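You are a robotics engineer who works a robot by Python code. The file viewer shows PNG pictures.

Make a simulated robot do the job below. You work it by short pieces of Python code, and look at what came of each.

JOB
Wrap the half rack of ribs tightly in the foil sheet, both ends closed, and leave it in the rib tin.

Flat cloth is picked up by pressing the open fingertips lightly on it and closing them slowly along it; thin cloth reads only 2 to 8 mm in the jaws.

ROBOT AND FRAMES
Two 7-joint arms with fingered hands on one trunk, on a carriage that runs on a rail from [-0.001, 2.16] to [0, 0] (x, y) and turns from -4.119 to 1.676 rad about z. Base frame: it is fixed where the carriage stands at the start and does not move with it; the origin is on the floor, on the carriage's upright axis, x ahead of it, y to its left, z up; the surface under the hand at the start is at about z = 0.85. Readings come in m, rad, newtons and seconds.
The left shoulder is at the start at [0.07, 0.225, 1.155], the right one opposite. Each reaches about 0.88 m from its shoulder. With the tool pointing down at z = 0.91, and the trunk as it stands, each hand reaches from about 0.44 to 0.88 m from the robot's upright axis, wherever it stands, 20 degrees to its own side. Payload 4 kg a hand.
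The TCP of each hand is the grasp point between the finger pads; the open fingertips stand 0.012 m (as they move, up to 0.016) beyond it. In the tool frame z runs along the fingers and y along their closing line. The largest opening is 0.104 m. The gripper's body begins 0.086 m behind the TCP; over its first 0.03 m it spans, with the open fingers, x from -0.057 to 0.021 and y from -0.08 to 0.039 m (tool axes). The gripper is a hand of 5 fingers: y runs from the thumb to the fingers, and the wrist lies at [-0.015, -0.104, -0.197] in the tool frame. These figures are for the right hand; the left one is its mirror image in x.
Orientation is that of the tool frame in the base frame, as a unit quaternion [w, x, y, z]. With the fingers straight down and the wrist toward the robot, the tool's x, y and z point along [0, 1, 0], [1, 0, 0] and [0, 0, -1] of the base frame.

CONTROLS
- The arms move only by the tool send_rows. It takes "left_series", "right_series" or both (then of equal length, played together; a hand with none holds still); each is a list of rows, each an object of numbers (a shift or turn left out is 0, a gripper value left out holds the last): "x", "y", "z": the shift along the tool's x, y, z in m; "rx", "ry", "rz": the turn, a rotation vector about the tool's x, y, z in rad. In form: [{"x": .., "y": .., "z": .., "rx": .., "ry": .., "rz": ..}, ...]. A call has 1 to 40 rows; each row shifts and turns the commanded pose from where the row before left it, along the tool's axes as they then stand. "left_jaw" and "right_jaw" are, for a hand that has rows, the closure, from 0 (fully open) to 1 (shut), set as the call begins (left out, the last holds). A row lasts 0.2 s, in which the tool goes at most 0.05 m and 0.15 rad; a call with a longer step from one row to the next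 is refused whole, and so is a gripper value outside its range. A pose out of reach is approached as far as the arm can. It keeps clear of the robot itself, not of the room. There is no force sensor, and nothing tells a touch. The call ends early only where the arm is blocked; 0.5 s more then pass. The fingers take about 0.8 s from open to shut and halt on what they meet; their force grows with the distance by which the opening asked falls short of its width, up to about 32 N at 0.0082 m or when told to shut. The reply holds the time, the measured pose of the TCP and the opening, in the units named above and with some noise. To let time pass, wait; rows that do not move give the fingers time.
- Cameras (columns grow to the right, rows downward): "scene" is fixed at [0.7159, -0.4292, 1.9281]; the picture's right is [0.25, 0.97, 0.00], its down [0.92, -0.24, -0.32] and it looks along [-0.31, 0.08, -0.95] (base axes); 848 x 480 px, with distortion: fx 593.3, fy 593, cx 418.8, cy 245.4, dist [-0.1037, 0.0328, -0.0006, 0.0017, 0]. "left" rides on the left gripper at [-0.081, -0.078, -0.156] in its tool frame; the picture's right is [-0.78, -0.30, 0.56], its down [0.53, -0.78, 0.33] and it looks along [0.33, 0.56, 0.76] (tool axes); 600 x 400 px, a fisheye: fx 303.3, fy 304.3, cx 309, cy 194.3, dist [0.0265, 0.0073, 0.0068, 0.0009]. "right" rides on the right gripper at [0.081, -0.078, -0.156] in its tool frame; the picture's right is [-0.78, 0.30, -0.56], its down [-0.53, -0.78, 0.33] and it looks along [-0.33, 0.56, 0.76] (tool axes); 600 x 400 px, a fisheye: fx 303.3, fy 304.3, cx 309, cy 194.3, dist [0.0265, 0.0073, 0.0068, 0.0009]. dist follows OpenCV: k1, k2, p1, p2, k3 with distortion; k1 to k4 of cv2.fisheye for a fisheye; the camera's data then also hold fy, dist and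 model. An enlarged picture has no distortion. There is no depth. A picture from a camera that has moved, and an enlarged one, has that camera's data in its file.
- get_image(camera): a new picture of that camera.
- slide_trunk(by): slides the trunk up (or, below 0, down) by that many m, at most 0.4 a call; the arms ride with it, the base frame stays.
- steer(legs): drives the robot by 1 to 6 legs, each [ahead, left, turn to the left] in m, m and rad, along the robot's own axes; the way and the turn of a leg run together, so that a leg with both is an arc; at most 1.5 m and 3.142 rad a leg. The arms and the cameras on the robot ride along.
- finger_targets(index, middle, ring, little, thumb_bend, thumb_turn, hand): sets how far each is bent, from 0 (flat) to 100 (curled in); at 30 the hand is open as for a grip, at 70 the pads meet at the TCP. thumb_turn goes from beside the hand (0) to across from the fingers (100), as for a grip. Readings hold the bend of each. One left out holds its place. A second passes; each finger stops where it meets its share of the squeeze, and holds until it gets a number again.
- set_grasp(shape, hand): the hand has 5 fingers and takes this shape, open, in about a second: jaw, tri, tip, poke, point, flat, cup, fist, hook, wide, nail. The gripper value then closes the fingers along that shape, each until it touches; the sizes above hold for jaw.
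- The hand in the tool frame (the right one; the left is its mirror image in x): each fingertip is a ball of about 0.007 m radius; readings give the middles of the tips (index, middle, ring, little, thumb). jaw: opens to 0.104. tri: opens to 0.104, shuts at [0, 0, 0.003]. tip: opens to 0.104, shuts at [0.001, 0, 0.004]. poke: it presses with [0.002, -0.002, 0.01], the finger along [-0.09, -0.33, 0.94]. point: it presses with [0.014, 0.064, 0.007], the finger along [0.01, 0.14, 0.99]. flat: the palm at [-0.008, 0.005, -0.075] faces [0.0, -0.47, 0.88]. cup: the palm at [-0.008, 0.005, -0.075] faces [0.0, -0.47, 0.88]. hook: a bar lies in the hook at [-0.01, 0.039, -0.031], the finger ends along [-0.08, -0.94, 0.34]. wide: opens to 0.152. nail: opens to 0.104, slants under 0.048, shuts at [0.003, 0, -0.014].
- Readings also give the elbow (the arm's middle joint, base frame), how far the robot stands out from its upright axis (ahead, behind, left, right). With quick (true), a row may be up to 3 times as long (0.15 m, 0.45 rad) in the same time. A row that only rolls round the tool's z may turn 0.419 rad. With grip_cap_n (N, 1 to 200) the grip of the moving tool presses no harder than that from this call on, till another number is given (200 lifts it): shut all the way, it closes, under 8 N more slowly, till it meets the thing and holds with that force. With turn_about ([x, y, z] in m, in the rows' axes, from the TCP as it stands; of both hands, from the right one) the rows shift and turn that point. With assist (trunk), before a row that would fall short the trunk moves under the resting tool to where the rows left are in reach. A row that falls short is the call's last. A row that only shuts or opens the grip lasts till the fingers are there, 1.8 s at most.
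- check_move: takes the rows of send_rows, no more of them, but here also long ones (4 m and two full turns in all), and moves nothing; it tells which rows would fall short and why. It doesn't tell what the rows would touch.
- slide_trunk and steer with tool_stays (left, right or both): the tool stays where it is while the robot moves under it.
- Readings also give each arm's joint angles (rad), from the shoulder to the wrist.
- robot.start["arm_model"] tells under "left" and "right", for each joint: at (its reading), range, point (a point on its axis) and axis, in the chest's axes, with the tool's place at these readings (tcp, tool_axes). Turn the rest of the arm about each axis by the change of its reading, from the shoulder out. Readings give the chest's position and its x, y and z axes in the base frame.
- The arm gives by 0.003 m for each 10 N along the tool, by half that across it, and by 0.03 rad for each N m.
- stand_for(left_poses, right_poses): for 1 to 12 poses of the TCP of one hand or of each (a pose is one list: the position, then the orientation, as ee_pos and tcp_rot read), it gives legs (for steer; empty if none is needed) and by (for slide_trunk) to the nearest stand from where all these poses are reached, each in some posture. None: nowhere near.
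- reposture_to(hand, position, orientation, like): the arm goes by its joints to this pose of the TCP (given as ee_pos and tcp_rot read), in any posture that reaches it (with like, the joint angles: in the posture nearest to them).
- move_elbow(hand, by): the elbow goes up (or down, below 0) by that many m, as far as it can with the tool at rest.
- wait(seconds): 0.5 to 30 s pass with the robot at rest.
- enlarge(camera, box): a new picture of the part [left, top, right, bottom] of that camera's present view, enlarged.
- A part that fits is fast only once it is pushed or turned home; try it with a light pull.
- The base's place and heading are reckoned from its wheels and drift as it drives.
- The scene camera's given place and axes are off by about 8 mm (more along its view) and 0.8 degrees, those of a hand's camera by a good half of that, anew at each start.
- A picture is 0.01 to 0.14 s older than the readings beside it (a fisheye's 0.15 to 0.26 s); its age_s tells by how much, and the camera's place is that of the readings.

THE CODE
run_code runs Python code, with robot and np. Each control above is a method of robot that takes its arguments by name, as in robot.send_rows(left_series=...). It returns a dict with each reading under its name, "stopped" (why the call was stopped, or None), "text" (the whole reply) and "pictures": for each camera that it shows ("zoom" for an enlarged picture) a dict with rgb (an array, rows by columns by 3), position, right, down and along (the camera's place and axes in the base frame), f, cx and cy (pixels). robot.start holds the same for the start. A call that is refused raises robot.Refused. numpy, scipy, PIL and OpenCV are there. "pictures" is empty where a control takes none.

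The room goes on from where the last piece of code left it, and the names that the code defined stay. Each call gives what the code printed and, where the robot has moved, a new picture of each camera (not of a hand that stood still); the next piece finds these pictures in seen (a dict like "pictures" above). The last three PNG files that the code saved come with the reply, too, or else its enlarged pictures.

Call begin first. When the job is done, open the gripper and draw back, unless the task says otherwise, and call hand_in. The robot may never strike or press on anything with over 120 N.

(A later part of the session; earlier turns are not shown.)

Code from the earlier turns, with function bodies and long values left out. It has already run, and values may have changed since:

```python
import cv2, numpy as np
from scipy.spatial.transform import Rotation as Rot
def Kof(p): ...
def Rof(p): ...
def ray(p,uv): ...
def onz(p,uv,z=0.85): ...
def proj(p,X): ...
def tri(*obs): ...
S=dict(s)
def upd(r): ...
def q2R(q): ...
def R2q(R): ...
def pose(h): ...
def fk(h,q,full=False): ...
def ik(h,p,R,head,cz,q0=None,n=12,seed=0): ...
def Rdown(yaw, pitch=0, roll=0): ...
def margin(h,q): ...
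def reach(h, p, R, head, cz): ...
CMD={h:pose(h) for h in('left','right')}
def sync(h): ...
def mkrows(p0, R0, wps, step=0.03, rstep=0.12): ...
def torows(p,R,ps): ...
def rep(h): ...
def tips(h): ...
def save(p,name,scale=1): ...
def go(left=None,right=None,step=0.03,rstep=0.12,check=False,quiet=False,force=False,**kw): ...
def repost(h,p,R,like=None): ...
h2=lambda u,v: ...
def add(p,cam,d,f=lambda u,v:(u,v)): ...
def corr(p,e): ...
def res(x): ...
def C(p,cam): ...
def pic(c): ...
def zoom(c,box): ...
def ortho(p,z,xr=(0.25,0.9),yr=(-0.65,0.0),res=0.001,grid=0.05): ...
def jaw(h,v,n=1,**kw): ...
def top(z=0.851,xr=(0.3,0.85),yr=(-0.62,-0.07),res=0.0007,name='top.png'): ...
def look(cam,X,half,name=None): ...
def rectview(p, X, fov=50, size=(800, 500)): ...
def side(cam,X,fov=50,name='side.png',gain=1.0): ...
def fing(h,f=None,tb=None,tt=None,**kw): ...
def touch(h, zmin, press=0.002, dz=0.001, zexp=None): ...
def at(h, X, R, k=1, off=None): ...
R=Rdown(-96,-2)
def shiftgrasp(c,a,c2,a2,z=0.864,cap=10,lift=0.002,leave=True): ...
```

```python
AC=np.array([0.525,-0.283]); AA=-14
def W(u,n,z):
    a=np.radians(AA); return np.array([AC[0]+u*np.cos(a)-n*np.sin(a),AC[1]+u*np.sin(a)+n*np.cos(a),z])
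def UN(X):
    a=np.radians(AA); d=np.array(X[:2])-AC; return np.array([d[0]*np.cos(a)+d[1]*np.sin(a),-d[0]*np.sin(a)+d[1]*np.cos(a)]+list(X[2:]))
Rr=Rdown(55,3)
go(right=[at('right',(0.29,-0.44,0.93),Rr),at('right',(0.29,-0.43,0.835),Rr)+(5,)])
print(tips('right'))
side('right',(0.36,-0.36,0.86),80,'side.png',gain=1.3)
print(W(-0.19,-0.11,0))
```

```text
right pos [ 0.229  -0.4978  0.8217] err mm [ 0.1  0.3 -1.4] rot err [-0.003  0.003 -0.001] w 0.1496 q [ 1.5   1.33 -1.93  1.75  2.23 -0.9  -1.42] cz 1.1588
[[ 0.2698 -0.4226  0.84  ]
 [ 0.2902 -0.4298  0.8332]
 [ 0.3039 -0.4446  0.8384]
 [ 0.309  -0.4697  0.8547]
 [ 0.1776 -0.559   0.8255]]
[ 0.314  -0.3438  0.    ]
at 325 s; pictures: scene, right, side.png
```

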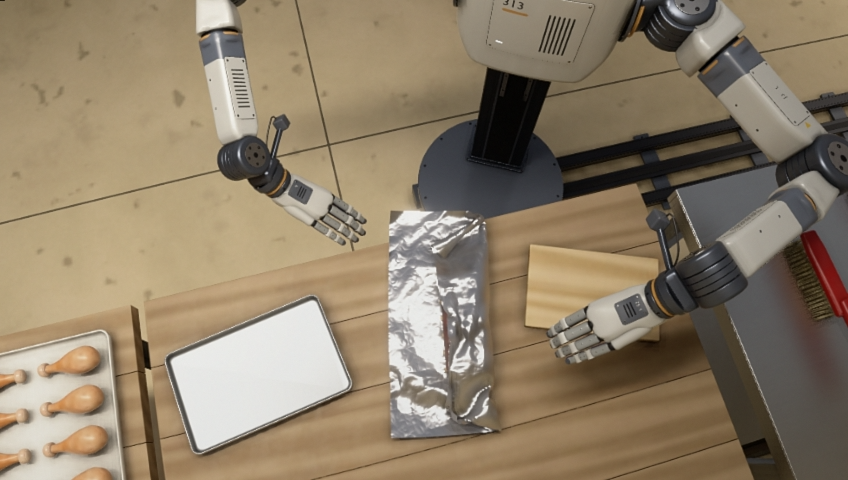

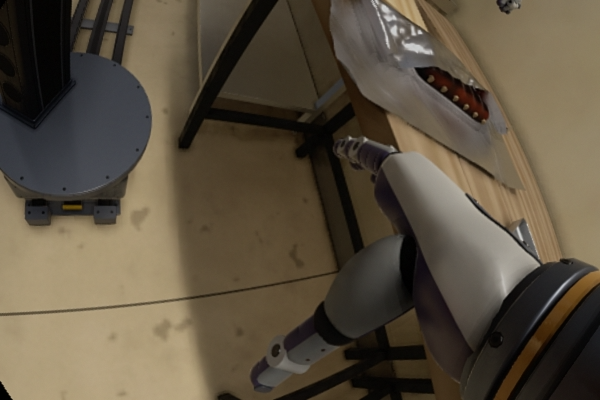

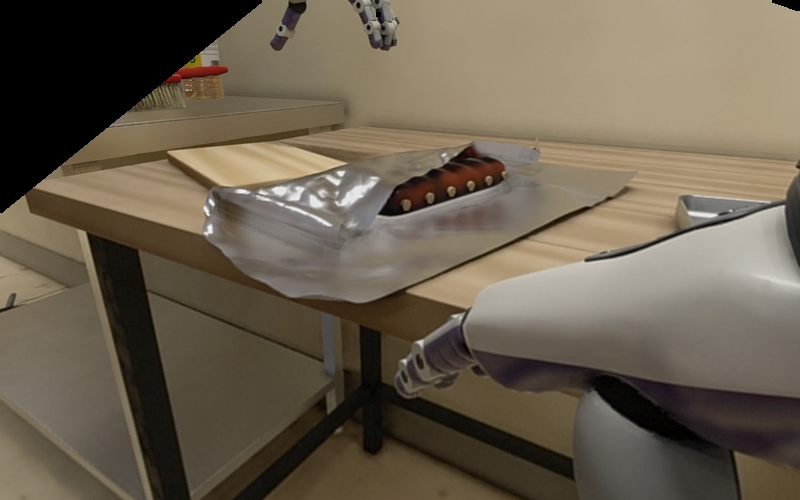

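```python
go(right=[at('right',(0.30,-0.40,0.82),Rr)+(3,),at('right',(0.30,-0.345,0.82),Rr)+(4,),at('right',(0.305,-0.343,0.868),Rr)+(6,)])
side('right',(0.40,-0.34,0.87),80,'a.png',gain=1.3)
fing('right',None,25,0);fing('right',None,25,0);print(S['right_bend'])
go(right=[at('right',W(-0.16,-0.108,0.866),Rr)+(4,),at('right',W(-0.09,-0.108,0.864),Rr)+(8,)])
print(tips('right'))
side('left',(0.48,-0.33,0.87),75,'b.png');top(0.87,xr=(0.22,0.77));
```

```text
right pos [ 0.2439 -0.4124  0.854 ] err mm [-0.  -1.3 -2.1] rot err [0.003 0.003 0.002] w 0.1496 q [ 1.54  1.31 -1.91  2.01  2.04 -0.79 -1.08] cz 1.1619
[10.0, 10.0, 10.0, 8.0, 30.0, 5.0]
right pos [ 0.3526 -0.4352  0.8531] err mm [ 2.1 -1.1  1. ] rot err [0.004 0.005 0.002] w 0.1535 q [ 1.5   1.01 -1.82  1.66  2.16 -0.86 -1.13] cz 1.1591
[[ 0.3933 -0.36    0.8718]
 [ 0.4136 -0.3671  0.8649]
 [ 0.4274 -0.3819  0.87  ]
 [ 0.4326 -0.4071  0.8862]
 [ 0.2435 -0.4033  0.9341]]
at 333 s; pictures: scene, right, a.png, b.png, top.png
```

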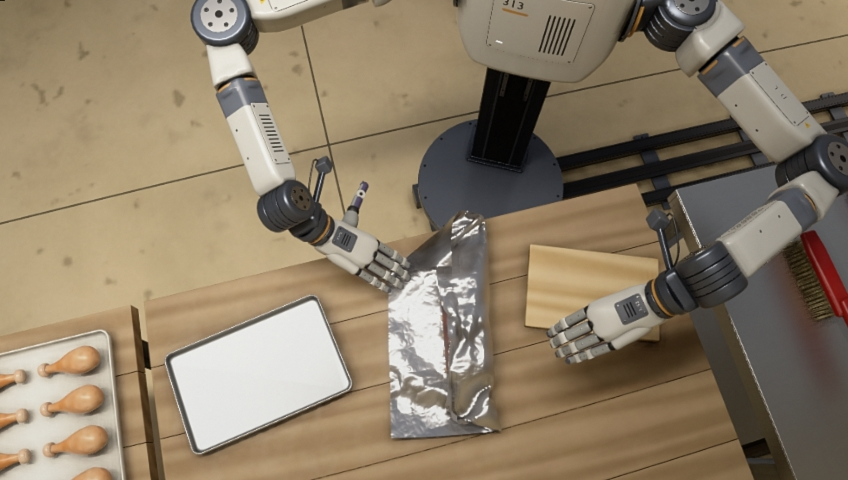

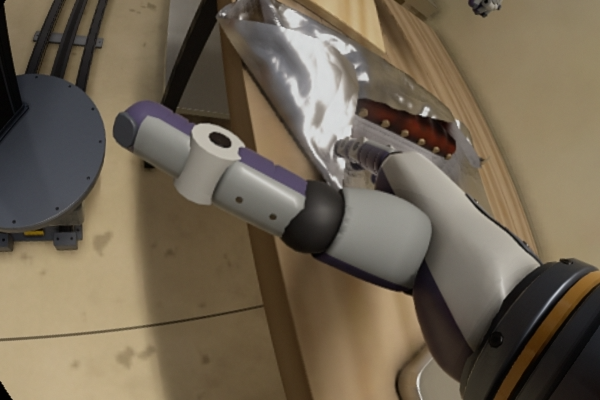

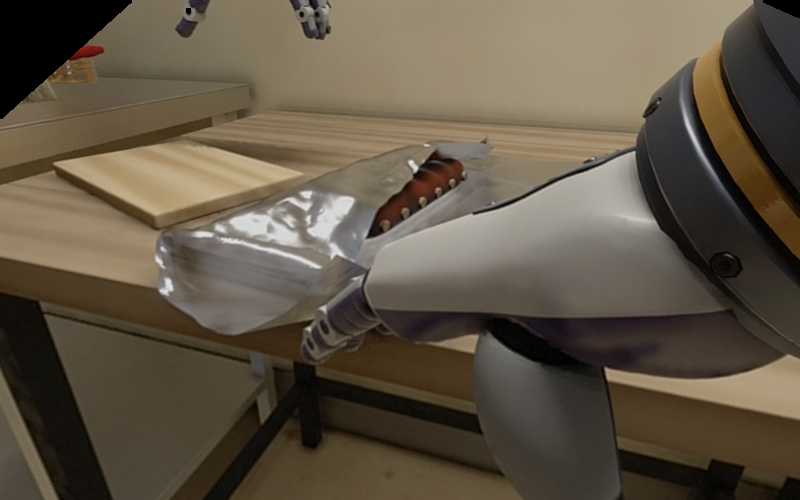

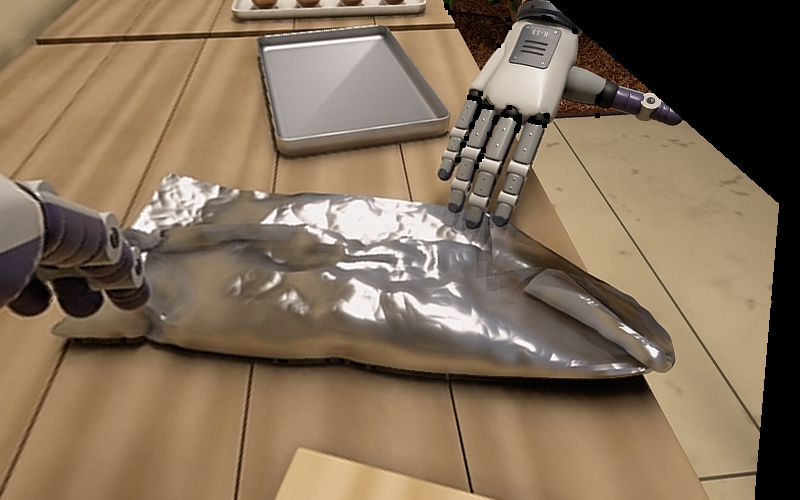

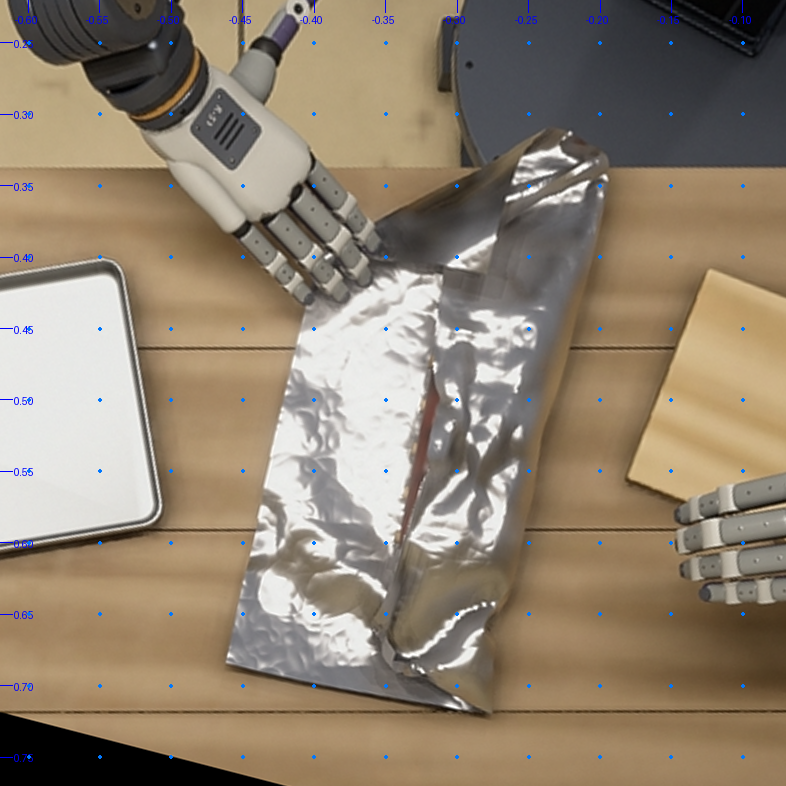

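```python
vr=side('right',(0.39,-0.32,0.88),60,'side.png',gain=1.3)
vl=side('left',(0.39,-0.32,0.88),40,'a.png',gain=1.2)
ps=look('scene',(0.39,-0.31,0.88),55,'b.png')
```

```text
at 333 s; pictures: side.png, a.png, b.png
```

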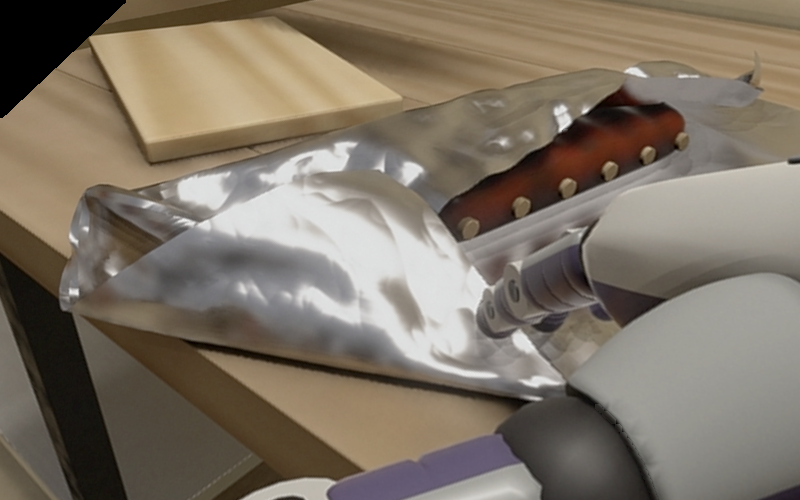

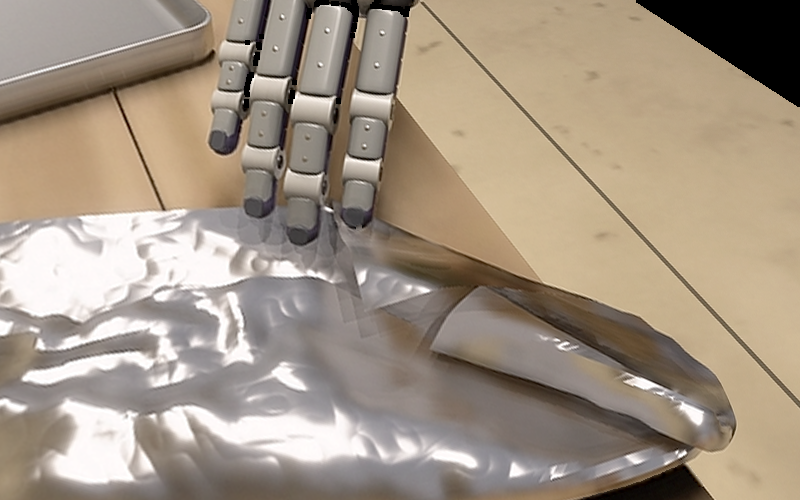

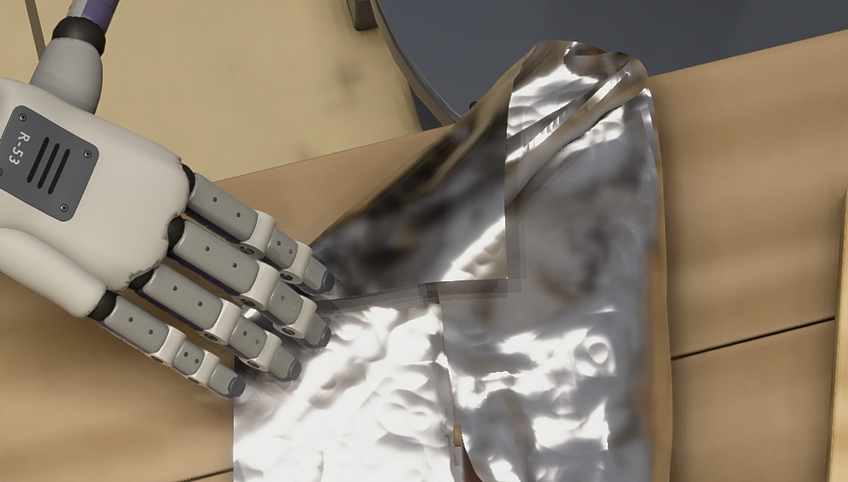

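```python
print(tri((ps,(508,279)),(vl,(362,310))))
print(tri((ps,(508,279)),(vl,(362,310)),(vr,(375,171))))
print('edge near',tri((ps,(505,190)),(vl,(480,287))), tri((ps,(512,85)),(vr,(100,290))))
p0,R0=CMD['right']
go(right=[(p0+[-0.01,-0.03,0.03],None,3),at('right',(0.40,-0.46,0.95),Rr)])
fing('right',None,0,97);fing('right',None,0,97)
vr=side('right',(0.39,-0.31,0.88),50,'side.png',gain=1.3)
vl=side('left',(0.39,-0.32,0.88),40,'a.png',gain=1.2)
ps=look('scene',(0.39,-0.31,0.88),55,'b.png')
```

```text
(array([ 0.4194, -0.2822,  0.8929]), [0.0004, 0.0004])
(array([ 0.4184, -0.2828,  0.8905]), [0.001, 0.0015, 0.0011])
edge near (array([ 0.3811, -0.2732,  0.8968]), [0.0005, 0.0005]) (array([ 0.3192, -0.2487,  0.8662]), [0.0064, 0.0064])
right pos [ 0.3399 -0.5299  0.9391] err mm [ 1.  -1.8  1. ] rot err [ 0.004  0.    -0.001] w 0.1536 q [ 1.66  1.08 -1.77  1.45  2.3  -1.18 -1.27] cz 1.153
at 338 s; pictures: scene, right, side.png, a.png, b.png
```

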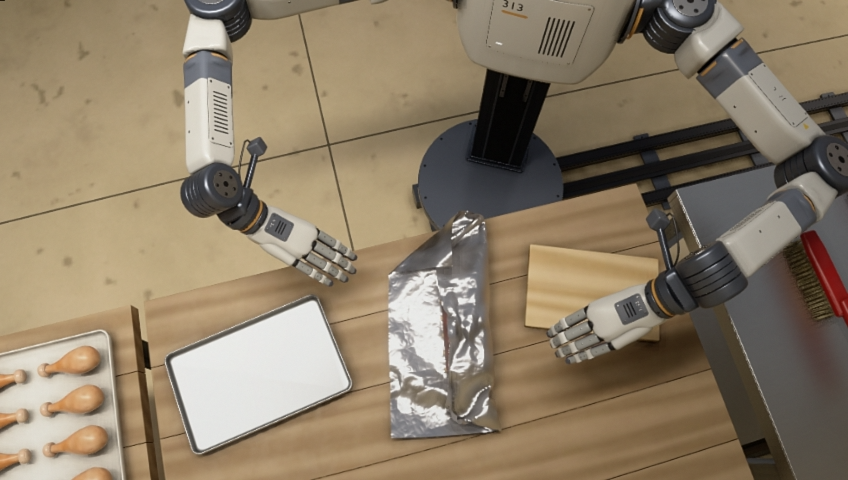

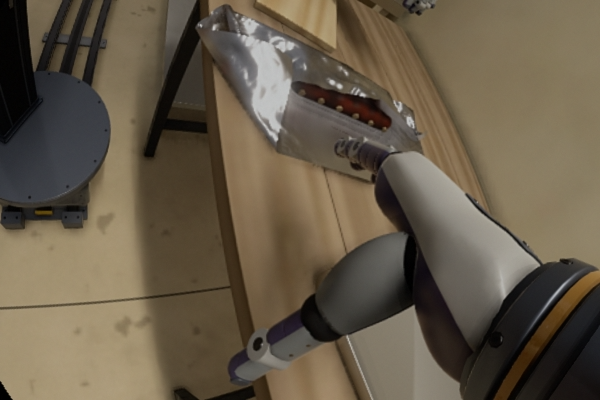

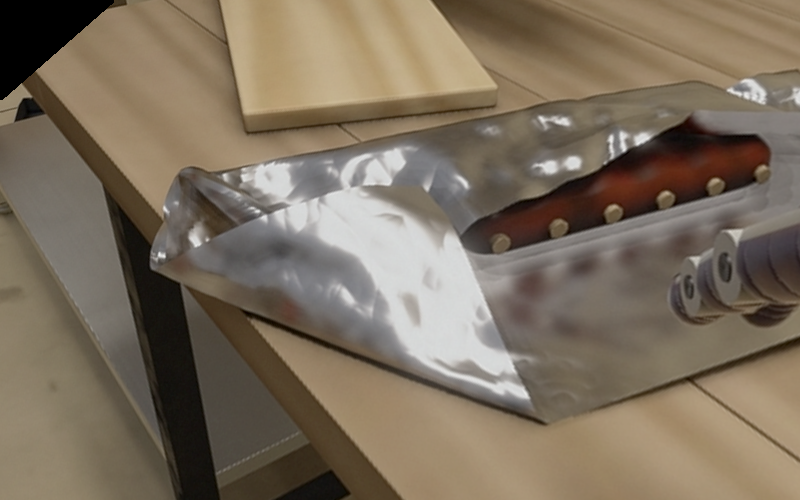

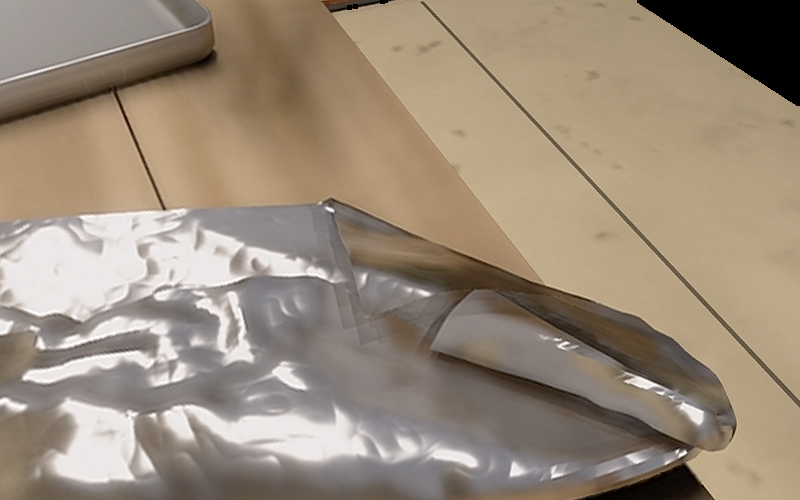

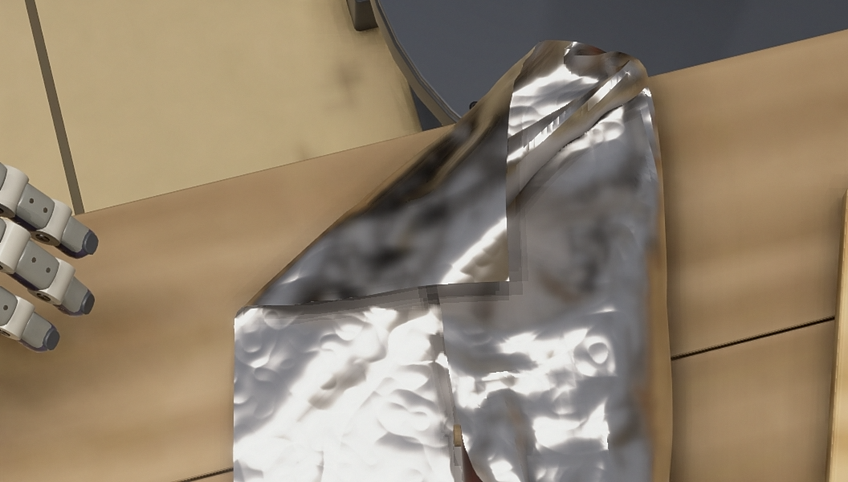

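```python
upd(robot.set_grasp(shape='jaw',hand='left'))
for i in range(3): fing('left',None,25,0,index=10,middle=10,ring=95,little=95)
print(S['left_bend'],S['left_fingertips'])
R=Rdown(-160,0)
go(right=[at('right',(0.33,-0.50,0.97),Rr)])
go(left=[at('left',(0.46,-0.34,0.96),R)],check=True)
```

```text
[14.0, 10.0, 80.0, 78.0, 26.0, 66.0] [[-0.0089, 0.0798, -0.0082], [0.0108, 0.092, -0.0074], [0.0238, -0.0123, -0.0183], [0.0357, -0.0091, -0.0219], [-0.0522, -0.0639, -0.0109]]
right pos [ 0.2679 -0.5702  0.9581] err mm [-1.  -2.1 -0. ] rot err [ 0.001 -0.003 -0.001] w 0.15 q [ 1.68  1.26 -1.72  1.49  2.29 -1.31 -1.34] cz 1.153
every row is in reach
left fingertips at the last pose, as now bent (base frame): [[0.462, -0.318, 0.964], [0.459, -0.34, 0.961], [0.571, -0.313, 0.985], [0.57, -0.325, 0.985], [0.58, -0.22, 0.97]]
at 344 s; pictures: scene, right
```

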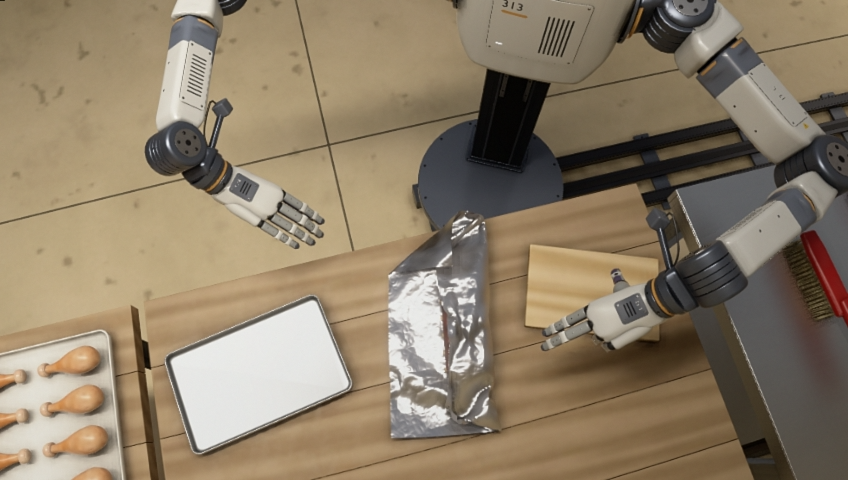

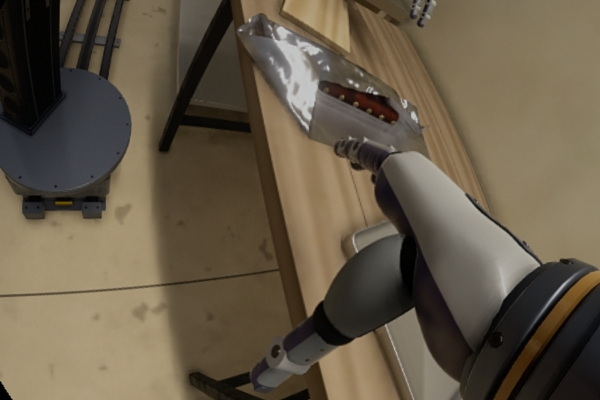

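```python
FN=['index','middle','ring','little','thumb_bend','thumb_turn']
def shape(h,vals,n=8,tol=4):
    for i in range(n):
        a={k:v for k,v in zip(FN,vals) if v is not None}
        upd(robot.finger_targets(hand=h,**a))
        if all(v is None or abs(b-v)<=(tol if k<4 else tol+4) for k,(b,v) in enumerate(zip(S[h+'_bend'],vals))): break
    print(h,i+1,S[h+'_bend'],S[h+'_fingertips'])
jaw('left',0.0,1,grip_cap_n=200)
shape('left',[10,10,100,100,25,0])
```

```text
left 3 [10.0, 10.0, 100.0, 96.0, 27.0, 3.0] [[-0.0096, 0.0837, -0.012], [0.0111, 0.0918, -0.0074], [0.0248, -0.0099, -0.0615], [0.0353, -0.0147, -0.0609], [-0.1084, -0.0321, -0.0819]]
at 349 s; pictures: scene, left
```

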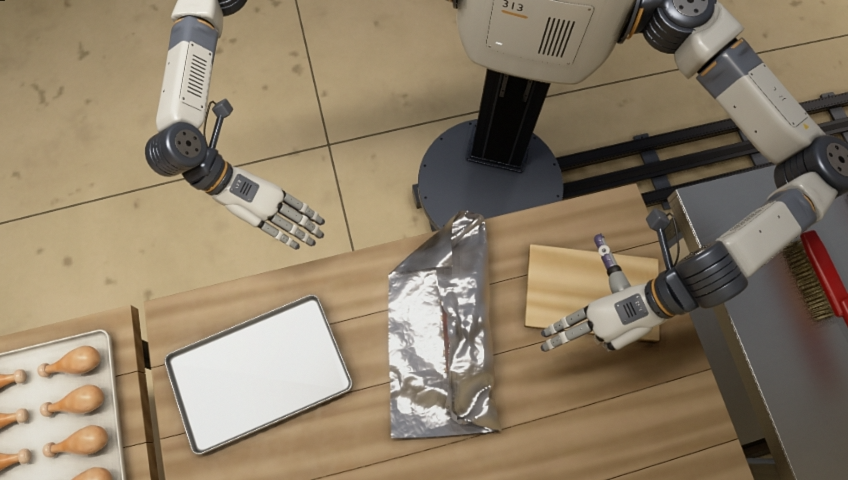

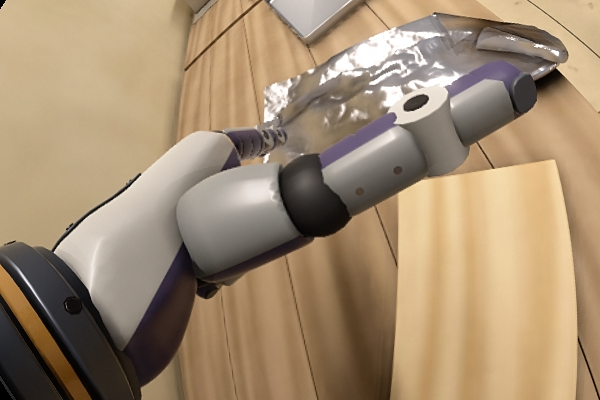

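```python
R=Rdown(-160,-5)
go(left=[at('left',(0.44,-0.343,0.96),R),at('left',(0.44,-0.343,0.885),R)+(4,)])
side('right',(0.43,-0.32,0.88),50,'a.png',gain=1.3)
go(left=[at('left',(0.435,-0.343,0.863),R)+(4,)]); print(tips('left'))
side('right',(0.43,-0.32,0.88),50,'side.png',gain=1.3);
```

```text
left pos [ 0.5229 -0.3006  0.8872] err mm [0.2 0.5 1.6] rot err [ 0.002 -0.001  0.002] w 0.1534 q [ 1.36  0.03 -1.29  0.71  1.78 -1.63 -1.62] cz 1.1587
left pos [ 0.5188 -0.299   0.8658] err mm [1.1 2.1 2.2] rot err [ 0.    -0.     0.002] w 0.1541 q [ 1.33  0.04 -1.29  0.72  1.76 -1.6  -1.63] cz 1.1586
[[ 0.4325 -0.3207  0.8721]
 [ 0.4362 -0.3411  0.8651]
 [ 0.5315 -0.3208  0.9279]
 [ 0.5352 -0.3311  0.9328]
 [ 0.5048 -0.1887  0.9502]]
at 354 s; pictures: scene, left, a.png, side.png
```

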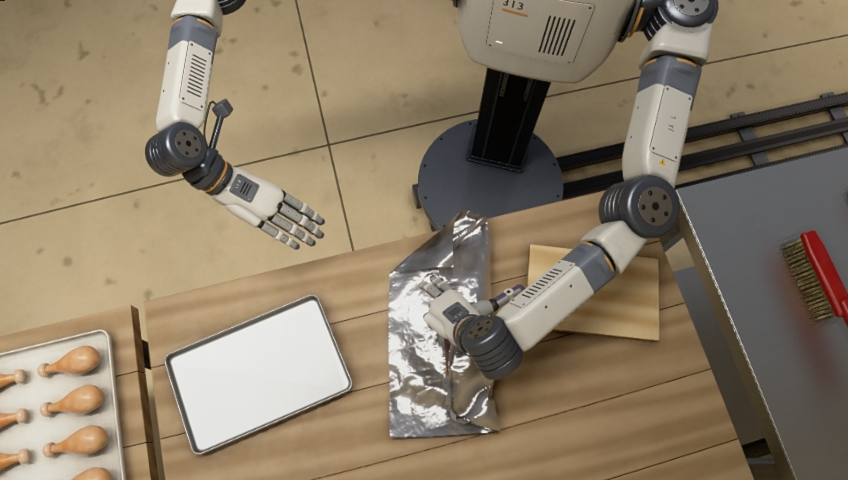

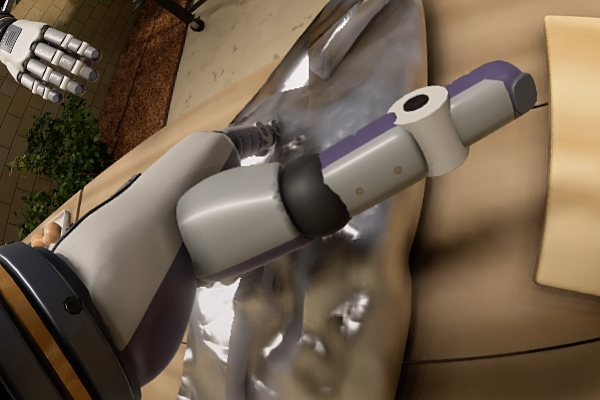

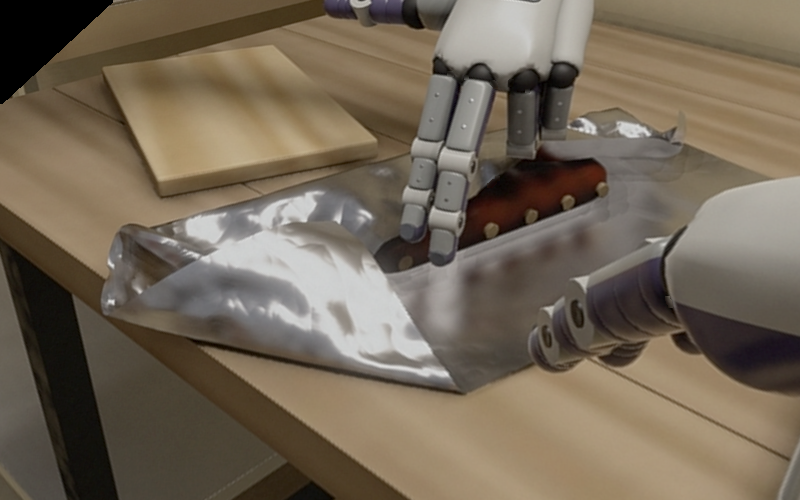

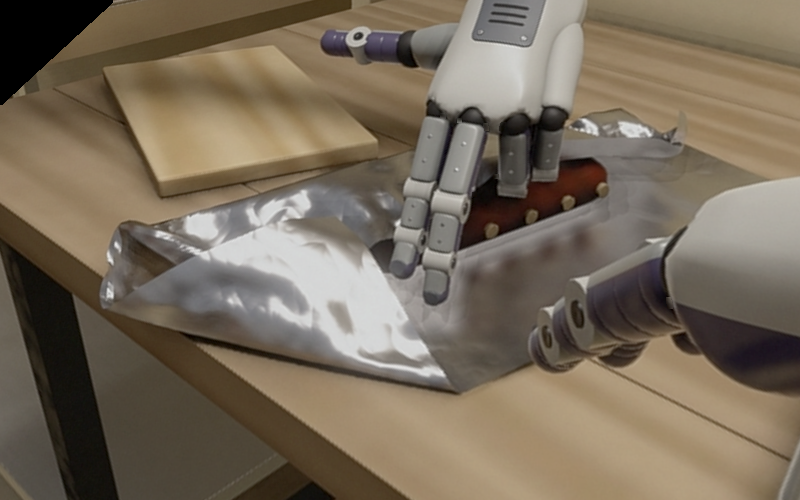

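```python
go(left=[at('left',(0.408,-0.342,0.861),R)+(4,),at('left',(0.397,-0.338,0.88),R)+(4,)])
side('right',(0.40,-0.32,0.88),50,'a.png',gain=1.3)
go(left=[at('left',(0.375,-0.337,0.90),R)+(4,),at('left',(0.35,-0.34,0.908),R)+(4,)])
side('right',(0.38,-0.32,0.88),55,'side.png',gain=1.3);top(0.87,xr=(0.22,0.77));
```

```text
left pos [ 0.4792 -0.2946  0.8822] err mm [-0.5  1.5  1.6] rot err [ 0.004 -0.003  0.001] w 0.1533 q [ 1.33  0.12 -1.31  0.99  1.8  -1.56 -1.45] cz 1.153
left pos [ 0.4337 -0.2962  0.9102] err mm [1.  1.9 1.6] rot err [ 0.002 -0.004  0.002] w 0.1533 q [ 1.33  0.15 -1.29  1.19  1.79 -1.54 -1.27] cz 1.153
at 359 s; pictures: scene, left, a.png, side.png, top.png
```

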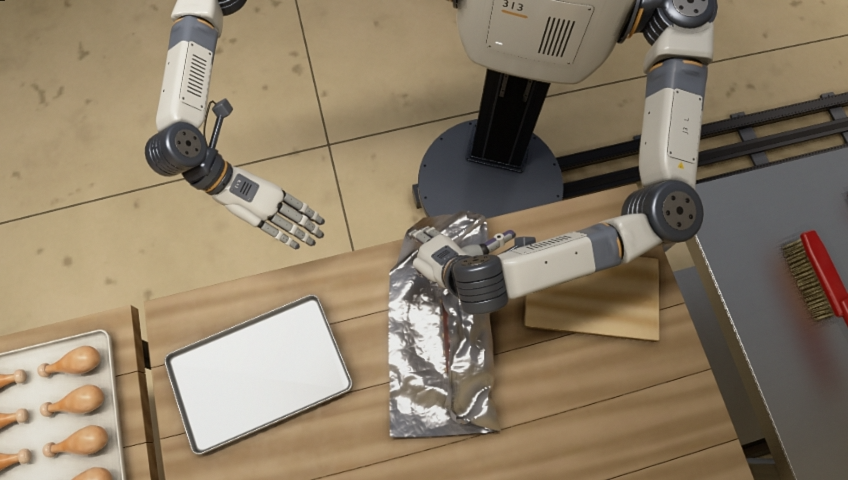

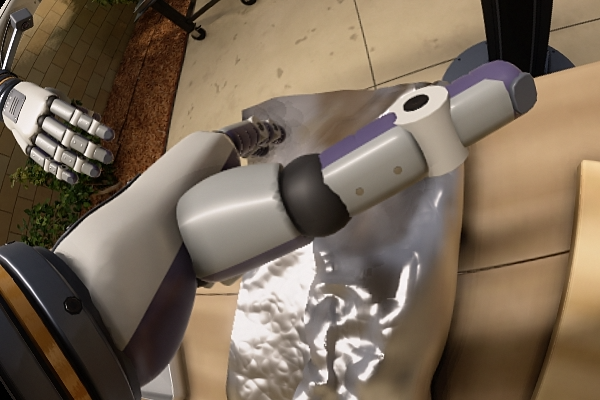

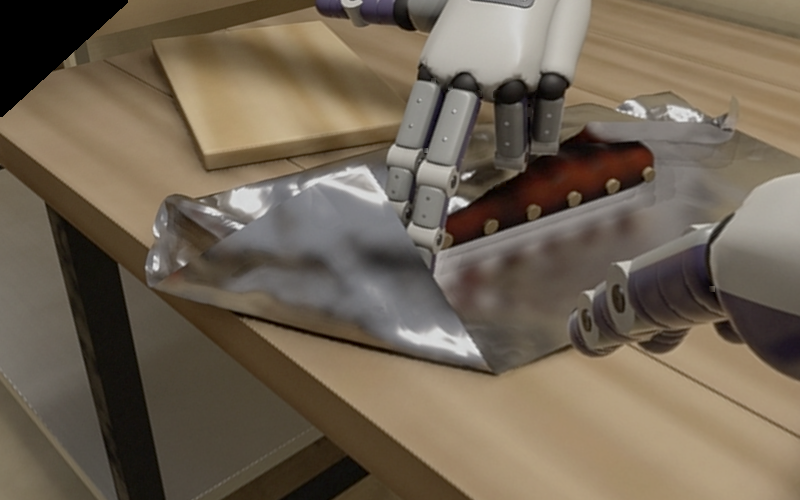

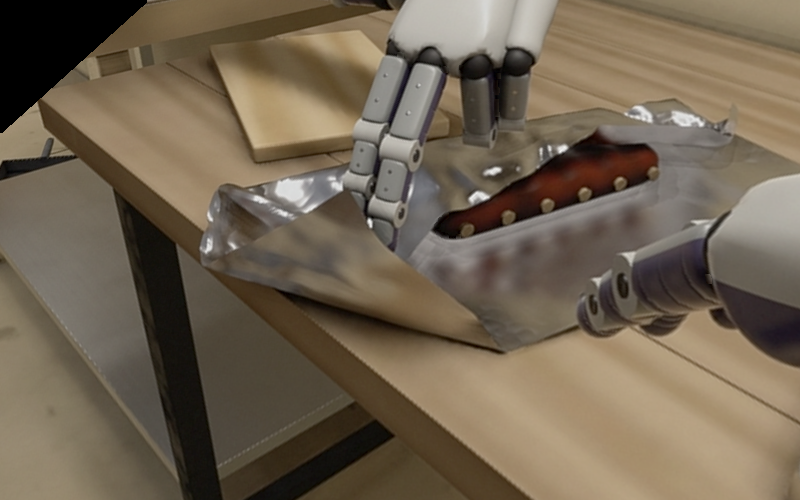

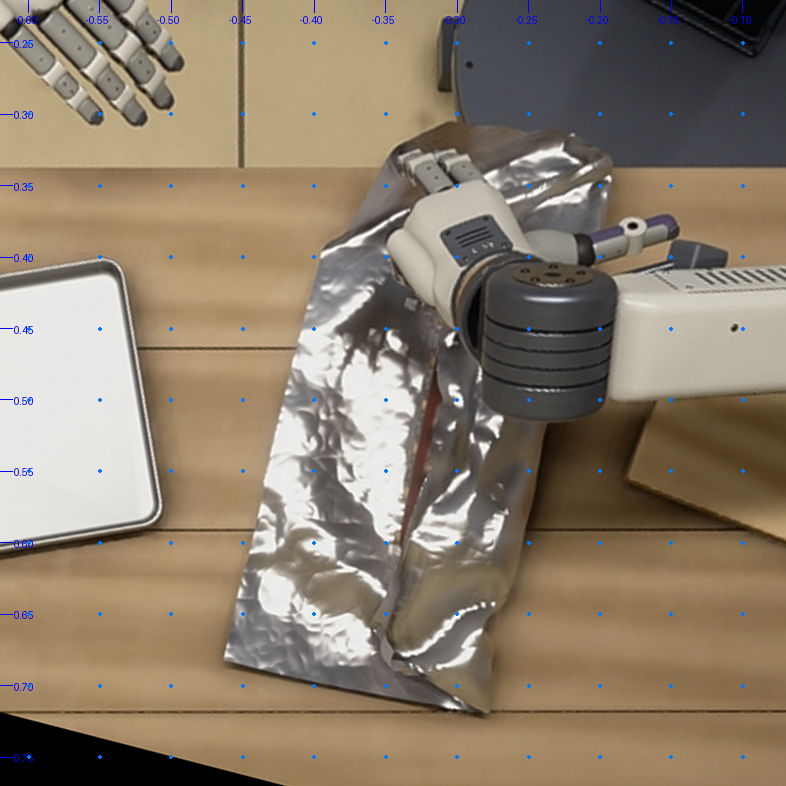

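```python
go(left=[at('left',(0.33,-0.345,0.90),R)+(3,),at('left',(0.37,-0.33,0.92),R)+(3,),at('left',(0.42,-0.31,0.98),R),((0.47,-0.17,1.0),Rdown(-115,10))])
upd(robot.set_grasp(shape='jaw',hand='left'))
vr=side('right',(0.36,-0.31,0.89),55,'side.png',gain=1.3)
vl=side('left',(0.36,-0.31,0.89),55,'a.png',gain=1.2)
ps=look('scene',(0.36,-0.31,0.89),55,'b.png')
```

```text
left pos [ 0.4689 -0.1684  1.0018] err mm [-1.1  1.6  1.8] rot err [-0.003 -0.005  0.004] w 0.1533 q [ 1.26  0.8  -1.09  1.85  1.84 -1.15 -0.56] cz 1.1533
at 363 s; pictures: scene, left, side.png, a.png, b.png
```

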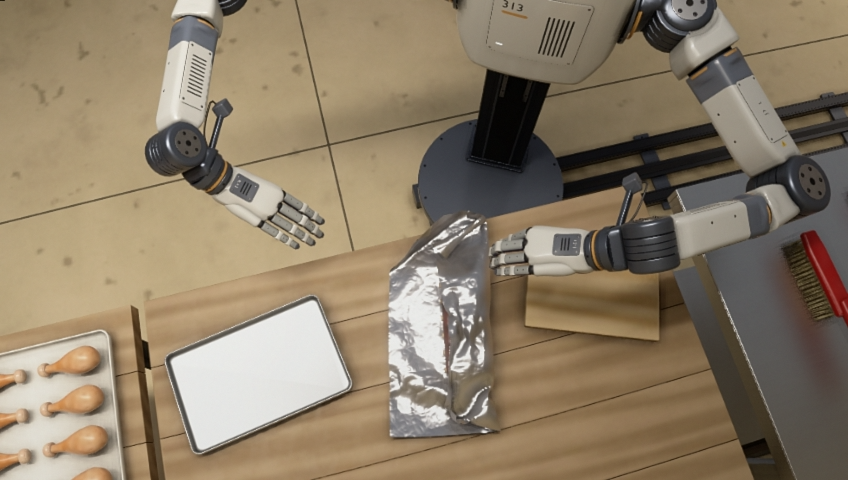

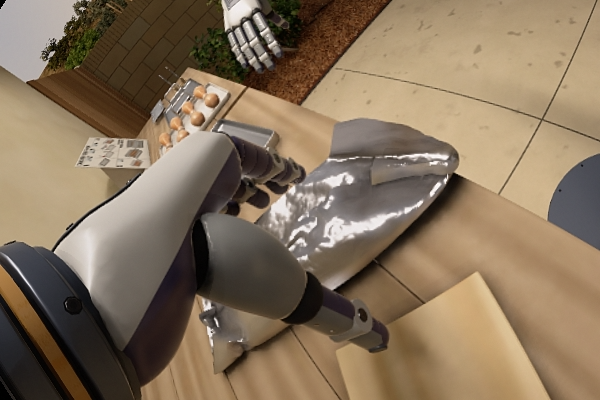

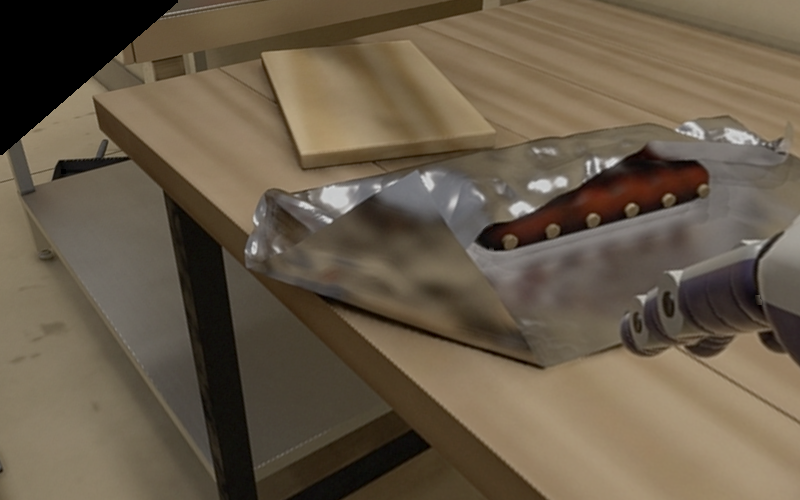

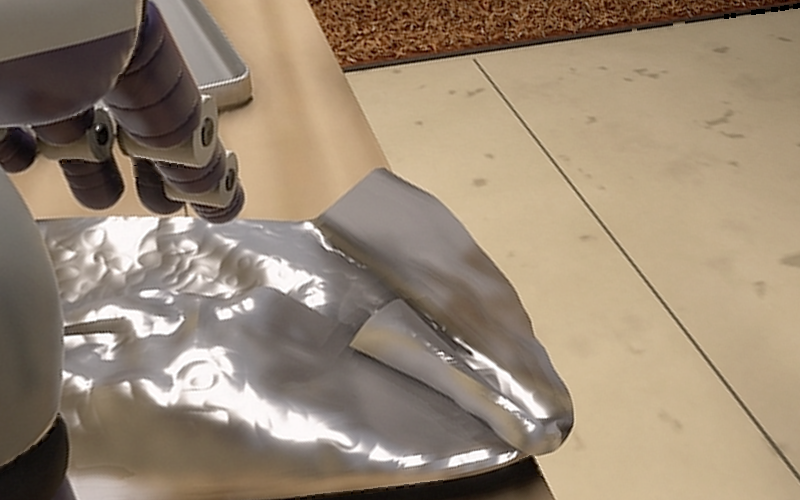

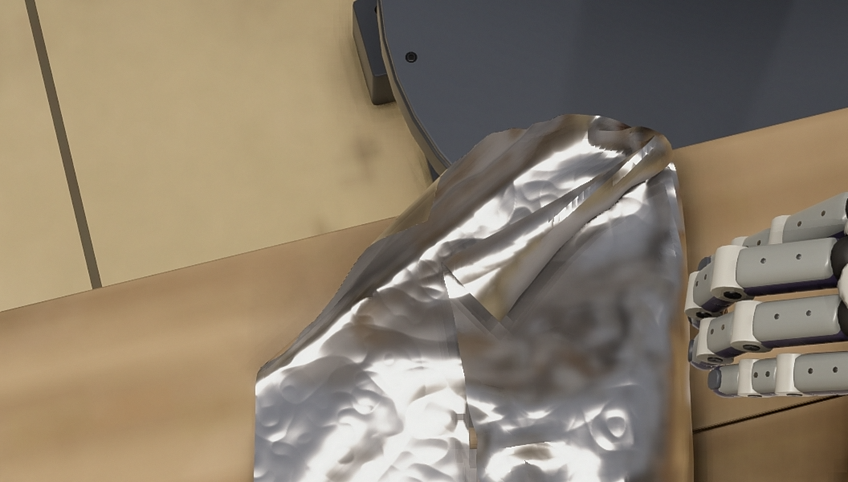

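```python
X,e=tri((vr,(418,170)),(vl,(382,168))); print(X,e,proj(ps,X))
print(tri((vr,(545,365)),(vl,(312,221)),(ps,(256,378))))
print(tri((vr,(355,207)),(vl,(445,203))))
jaw('left',0.55,3)
R=Rdown(-147,0)
g=X+np.array([0.003,0.002,-0.017])
go(left=[(g+[0,0,0.06],R),(g,None,6)])
side('right',(0.36,-0.31,0.90),45,'a.png',gain=1.3);look('left',X,110,'b.png');
```

```text
[ 0.3678 -0.3139  0.9374] [0.0007, 0.0007] [[423.6959 223.9371]]
(array([ 0.3893, -0.3936,  0.8501]), [0.0015, 0.0009, 0.0009])
(array([ 0.3396, -0.3012,  0.9202]), [0.0018, 0.0018])
left pos [ 0.3708 -0.3138  0.9203] err mm [-0.  -1.9 -0.1] rot err [0.    0.004 0.005] w 0.0464 q [ 1.3   0.19 -1.3   1.41  1.77 -1.34 -0.92] cz 1.1562
at 368 s; pictures: scene, left, a.png, b.png
```

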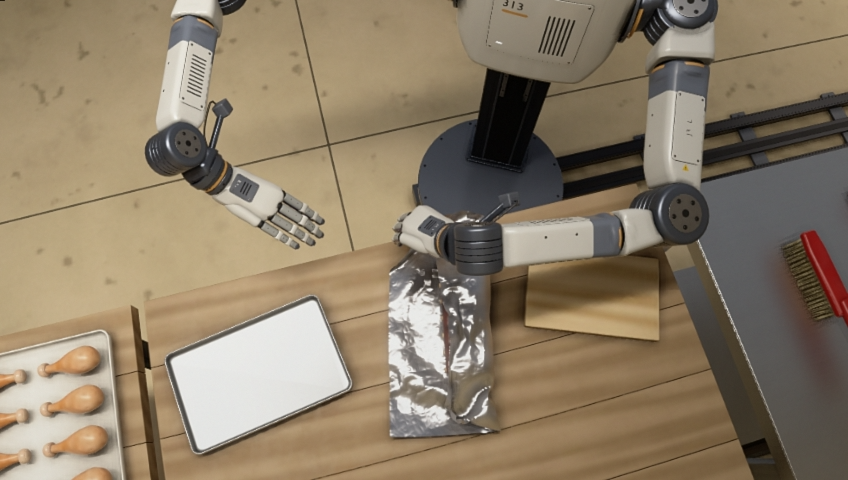

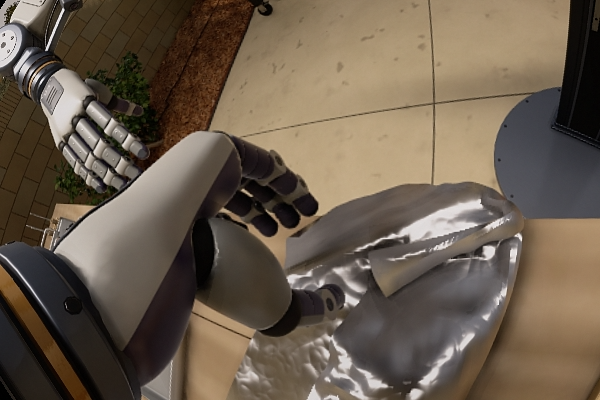

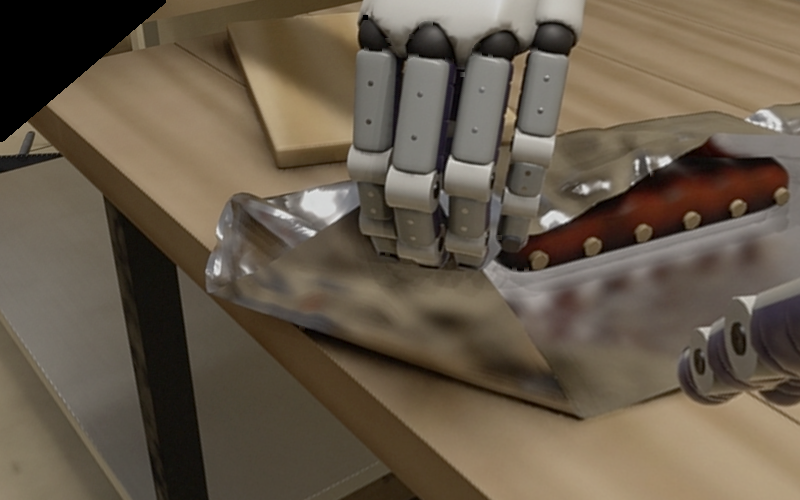

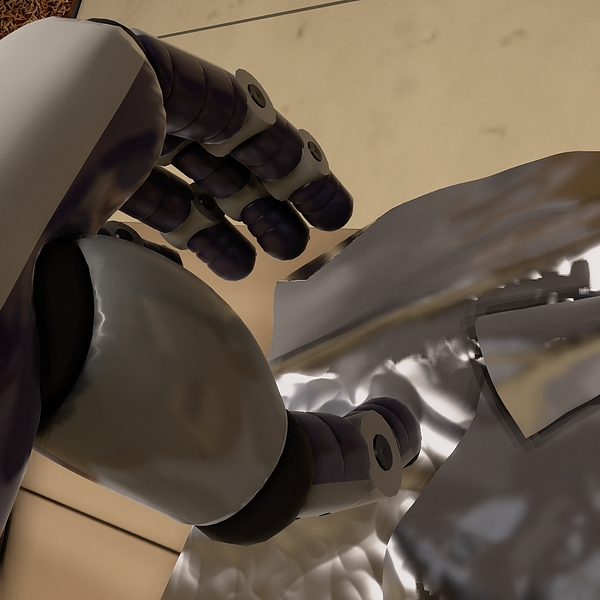

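```python
go(left=[(g+[-0.004,-0.003,-0.003],None,2)])
jaw('left',1.0,8,grip_cap_n=5); print(S['left_grip_width'])
def Rtilt(yaw,axis_az,deg,pitch=0):
    # Rdown turned so that the tool z leans by deg toward the world azimuth axis_az
    a=np.radians(axis_az); k=np.array([np.sin(a),-np.cos(a),0.]); return Rot.from_rotvec(k*np.radians(deg)).as_matrix()@Rdown(yaw,pitch)
print(Rtilt(-104,-14,20)[:,2])
go(left=[(W(-0.175,-0.068,0.928),Rtilt(-128,-14,8),5),(W(-0.196,-0.06,0.932),Rtilt(-110,-14,15),5)])
side('right',(0.42,-0.33,0.89),75,'side.png',gain=1.3);top(0.87,xr=(0.22,0.77));
```

```text
left pos [ 0.3668 -0.316   0.9163] err mm [-0.  -1.1 -1.1] rot err [0.    0.004 0.005] w 0.0464 q [ 1.29  0.18 -1.3   1.42  1.76 -1.33 -0.91] cz 1.1562
0.0
[ 0.3319 -0.0827 -0.9397]
left pos [ 0.3205 -0.2949  0.9333] err mm [ 0.2 -1.1  1.3] rot err [-0.002  0.005  0.004] w 0.0 q [ 1.36  0.29 -1.45  2.02  1.   -1.18  0.26] cz 1.1558
at 374 s; pictures: scene, left, side.png, top.png
```

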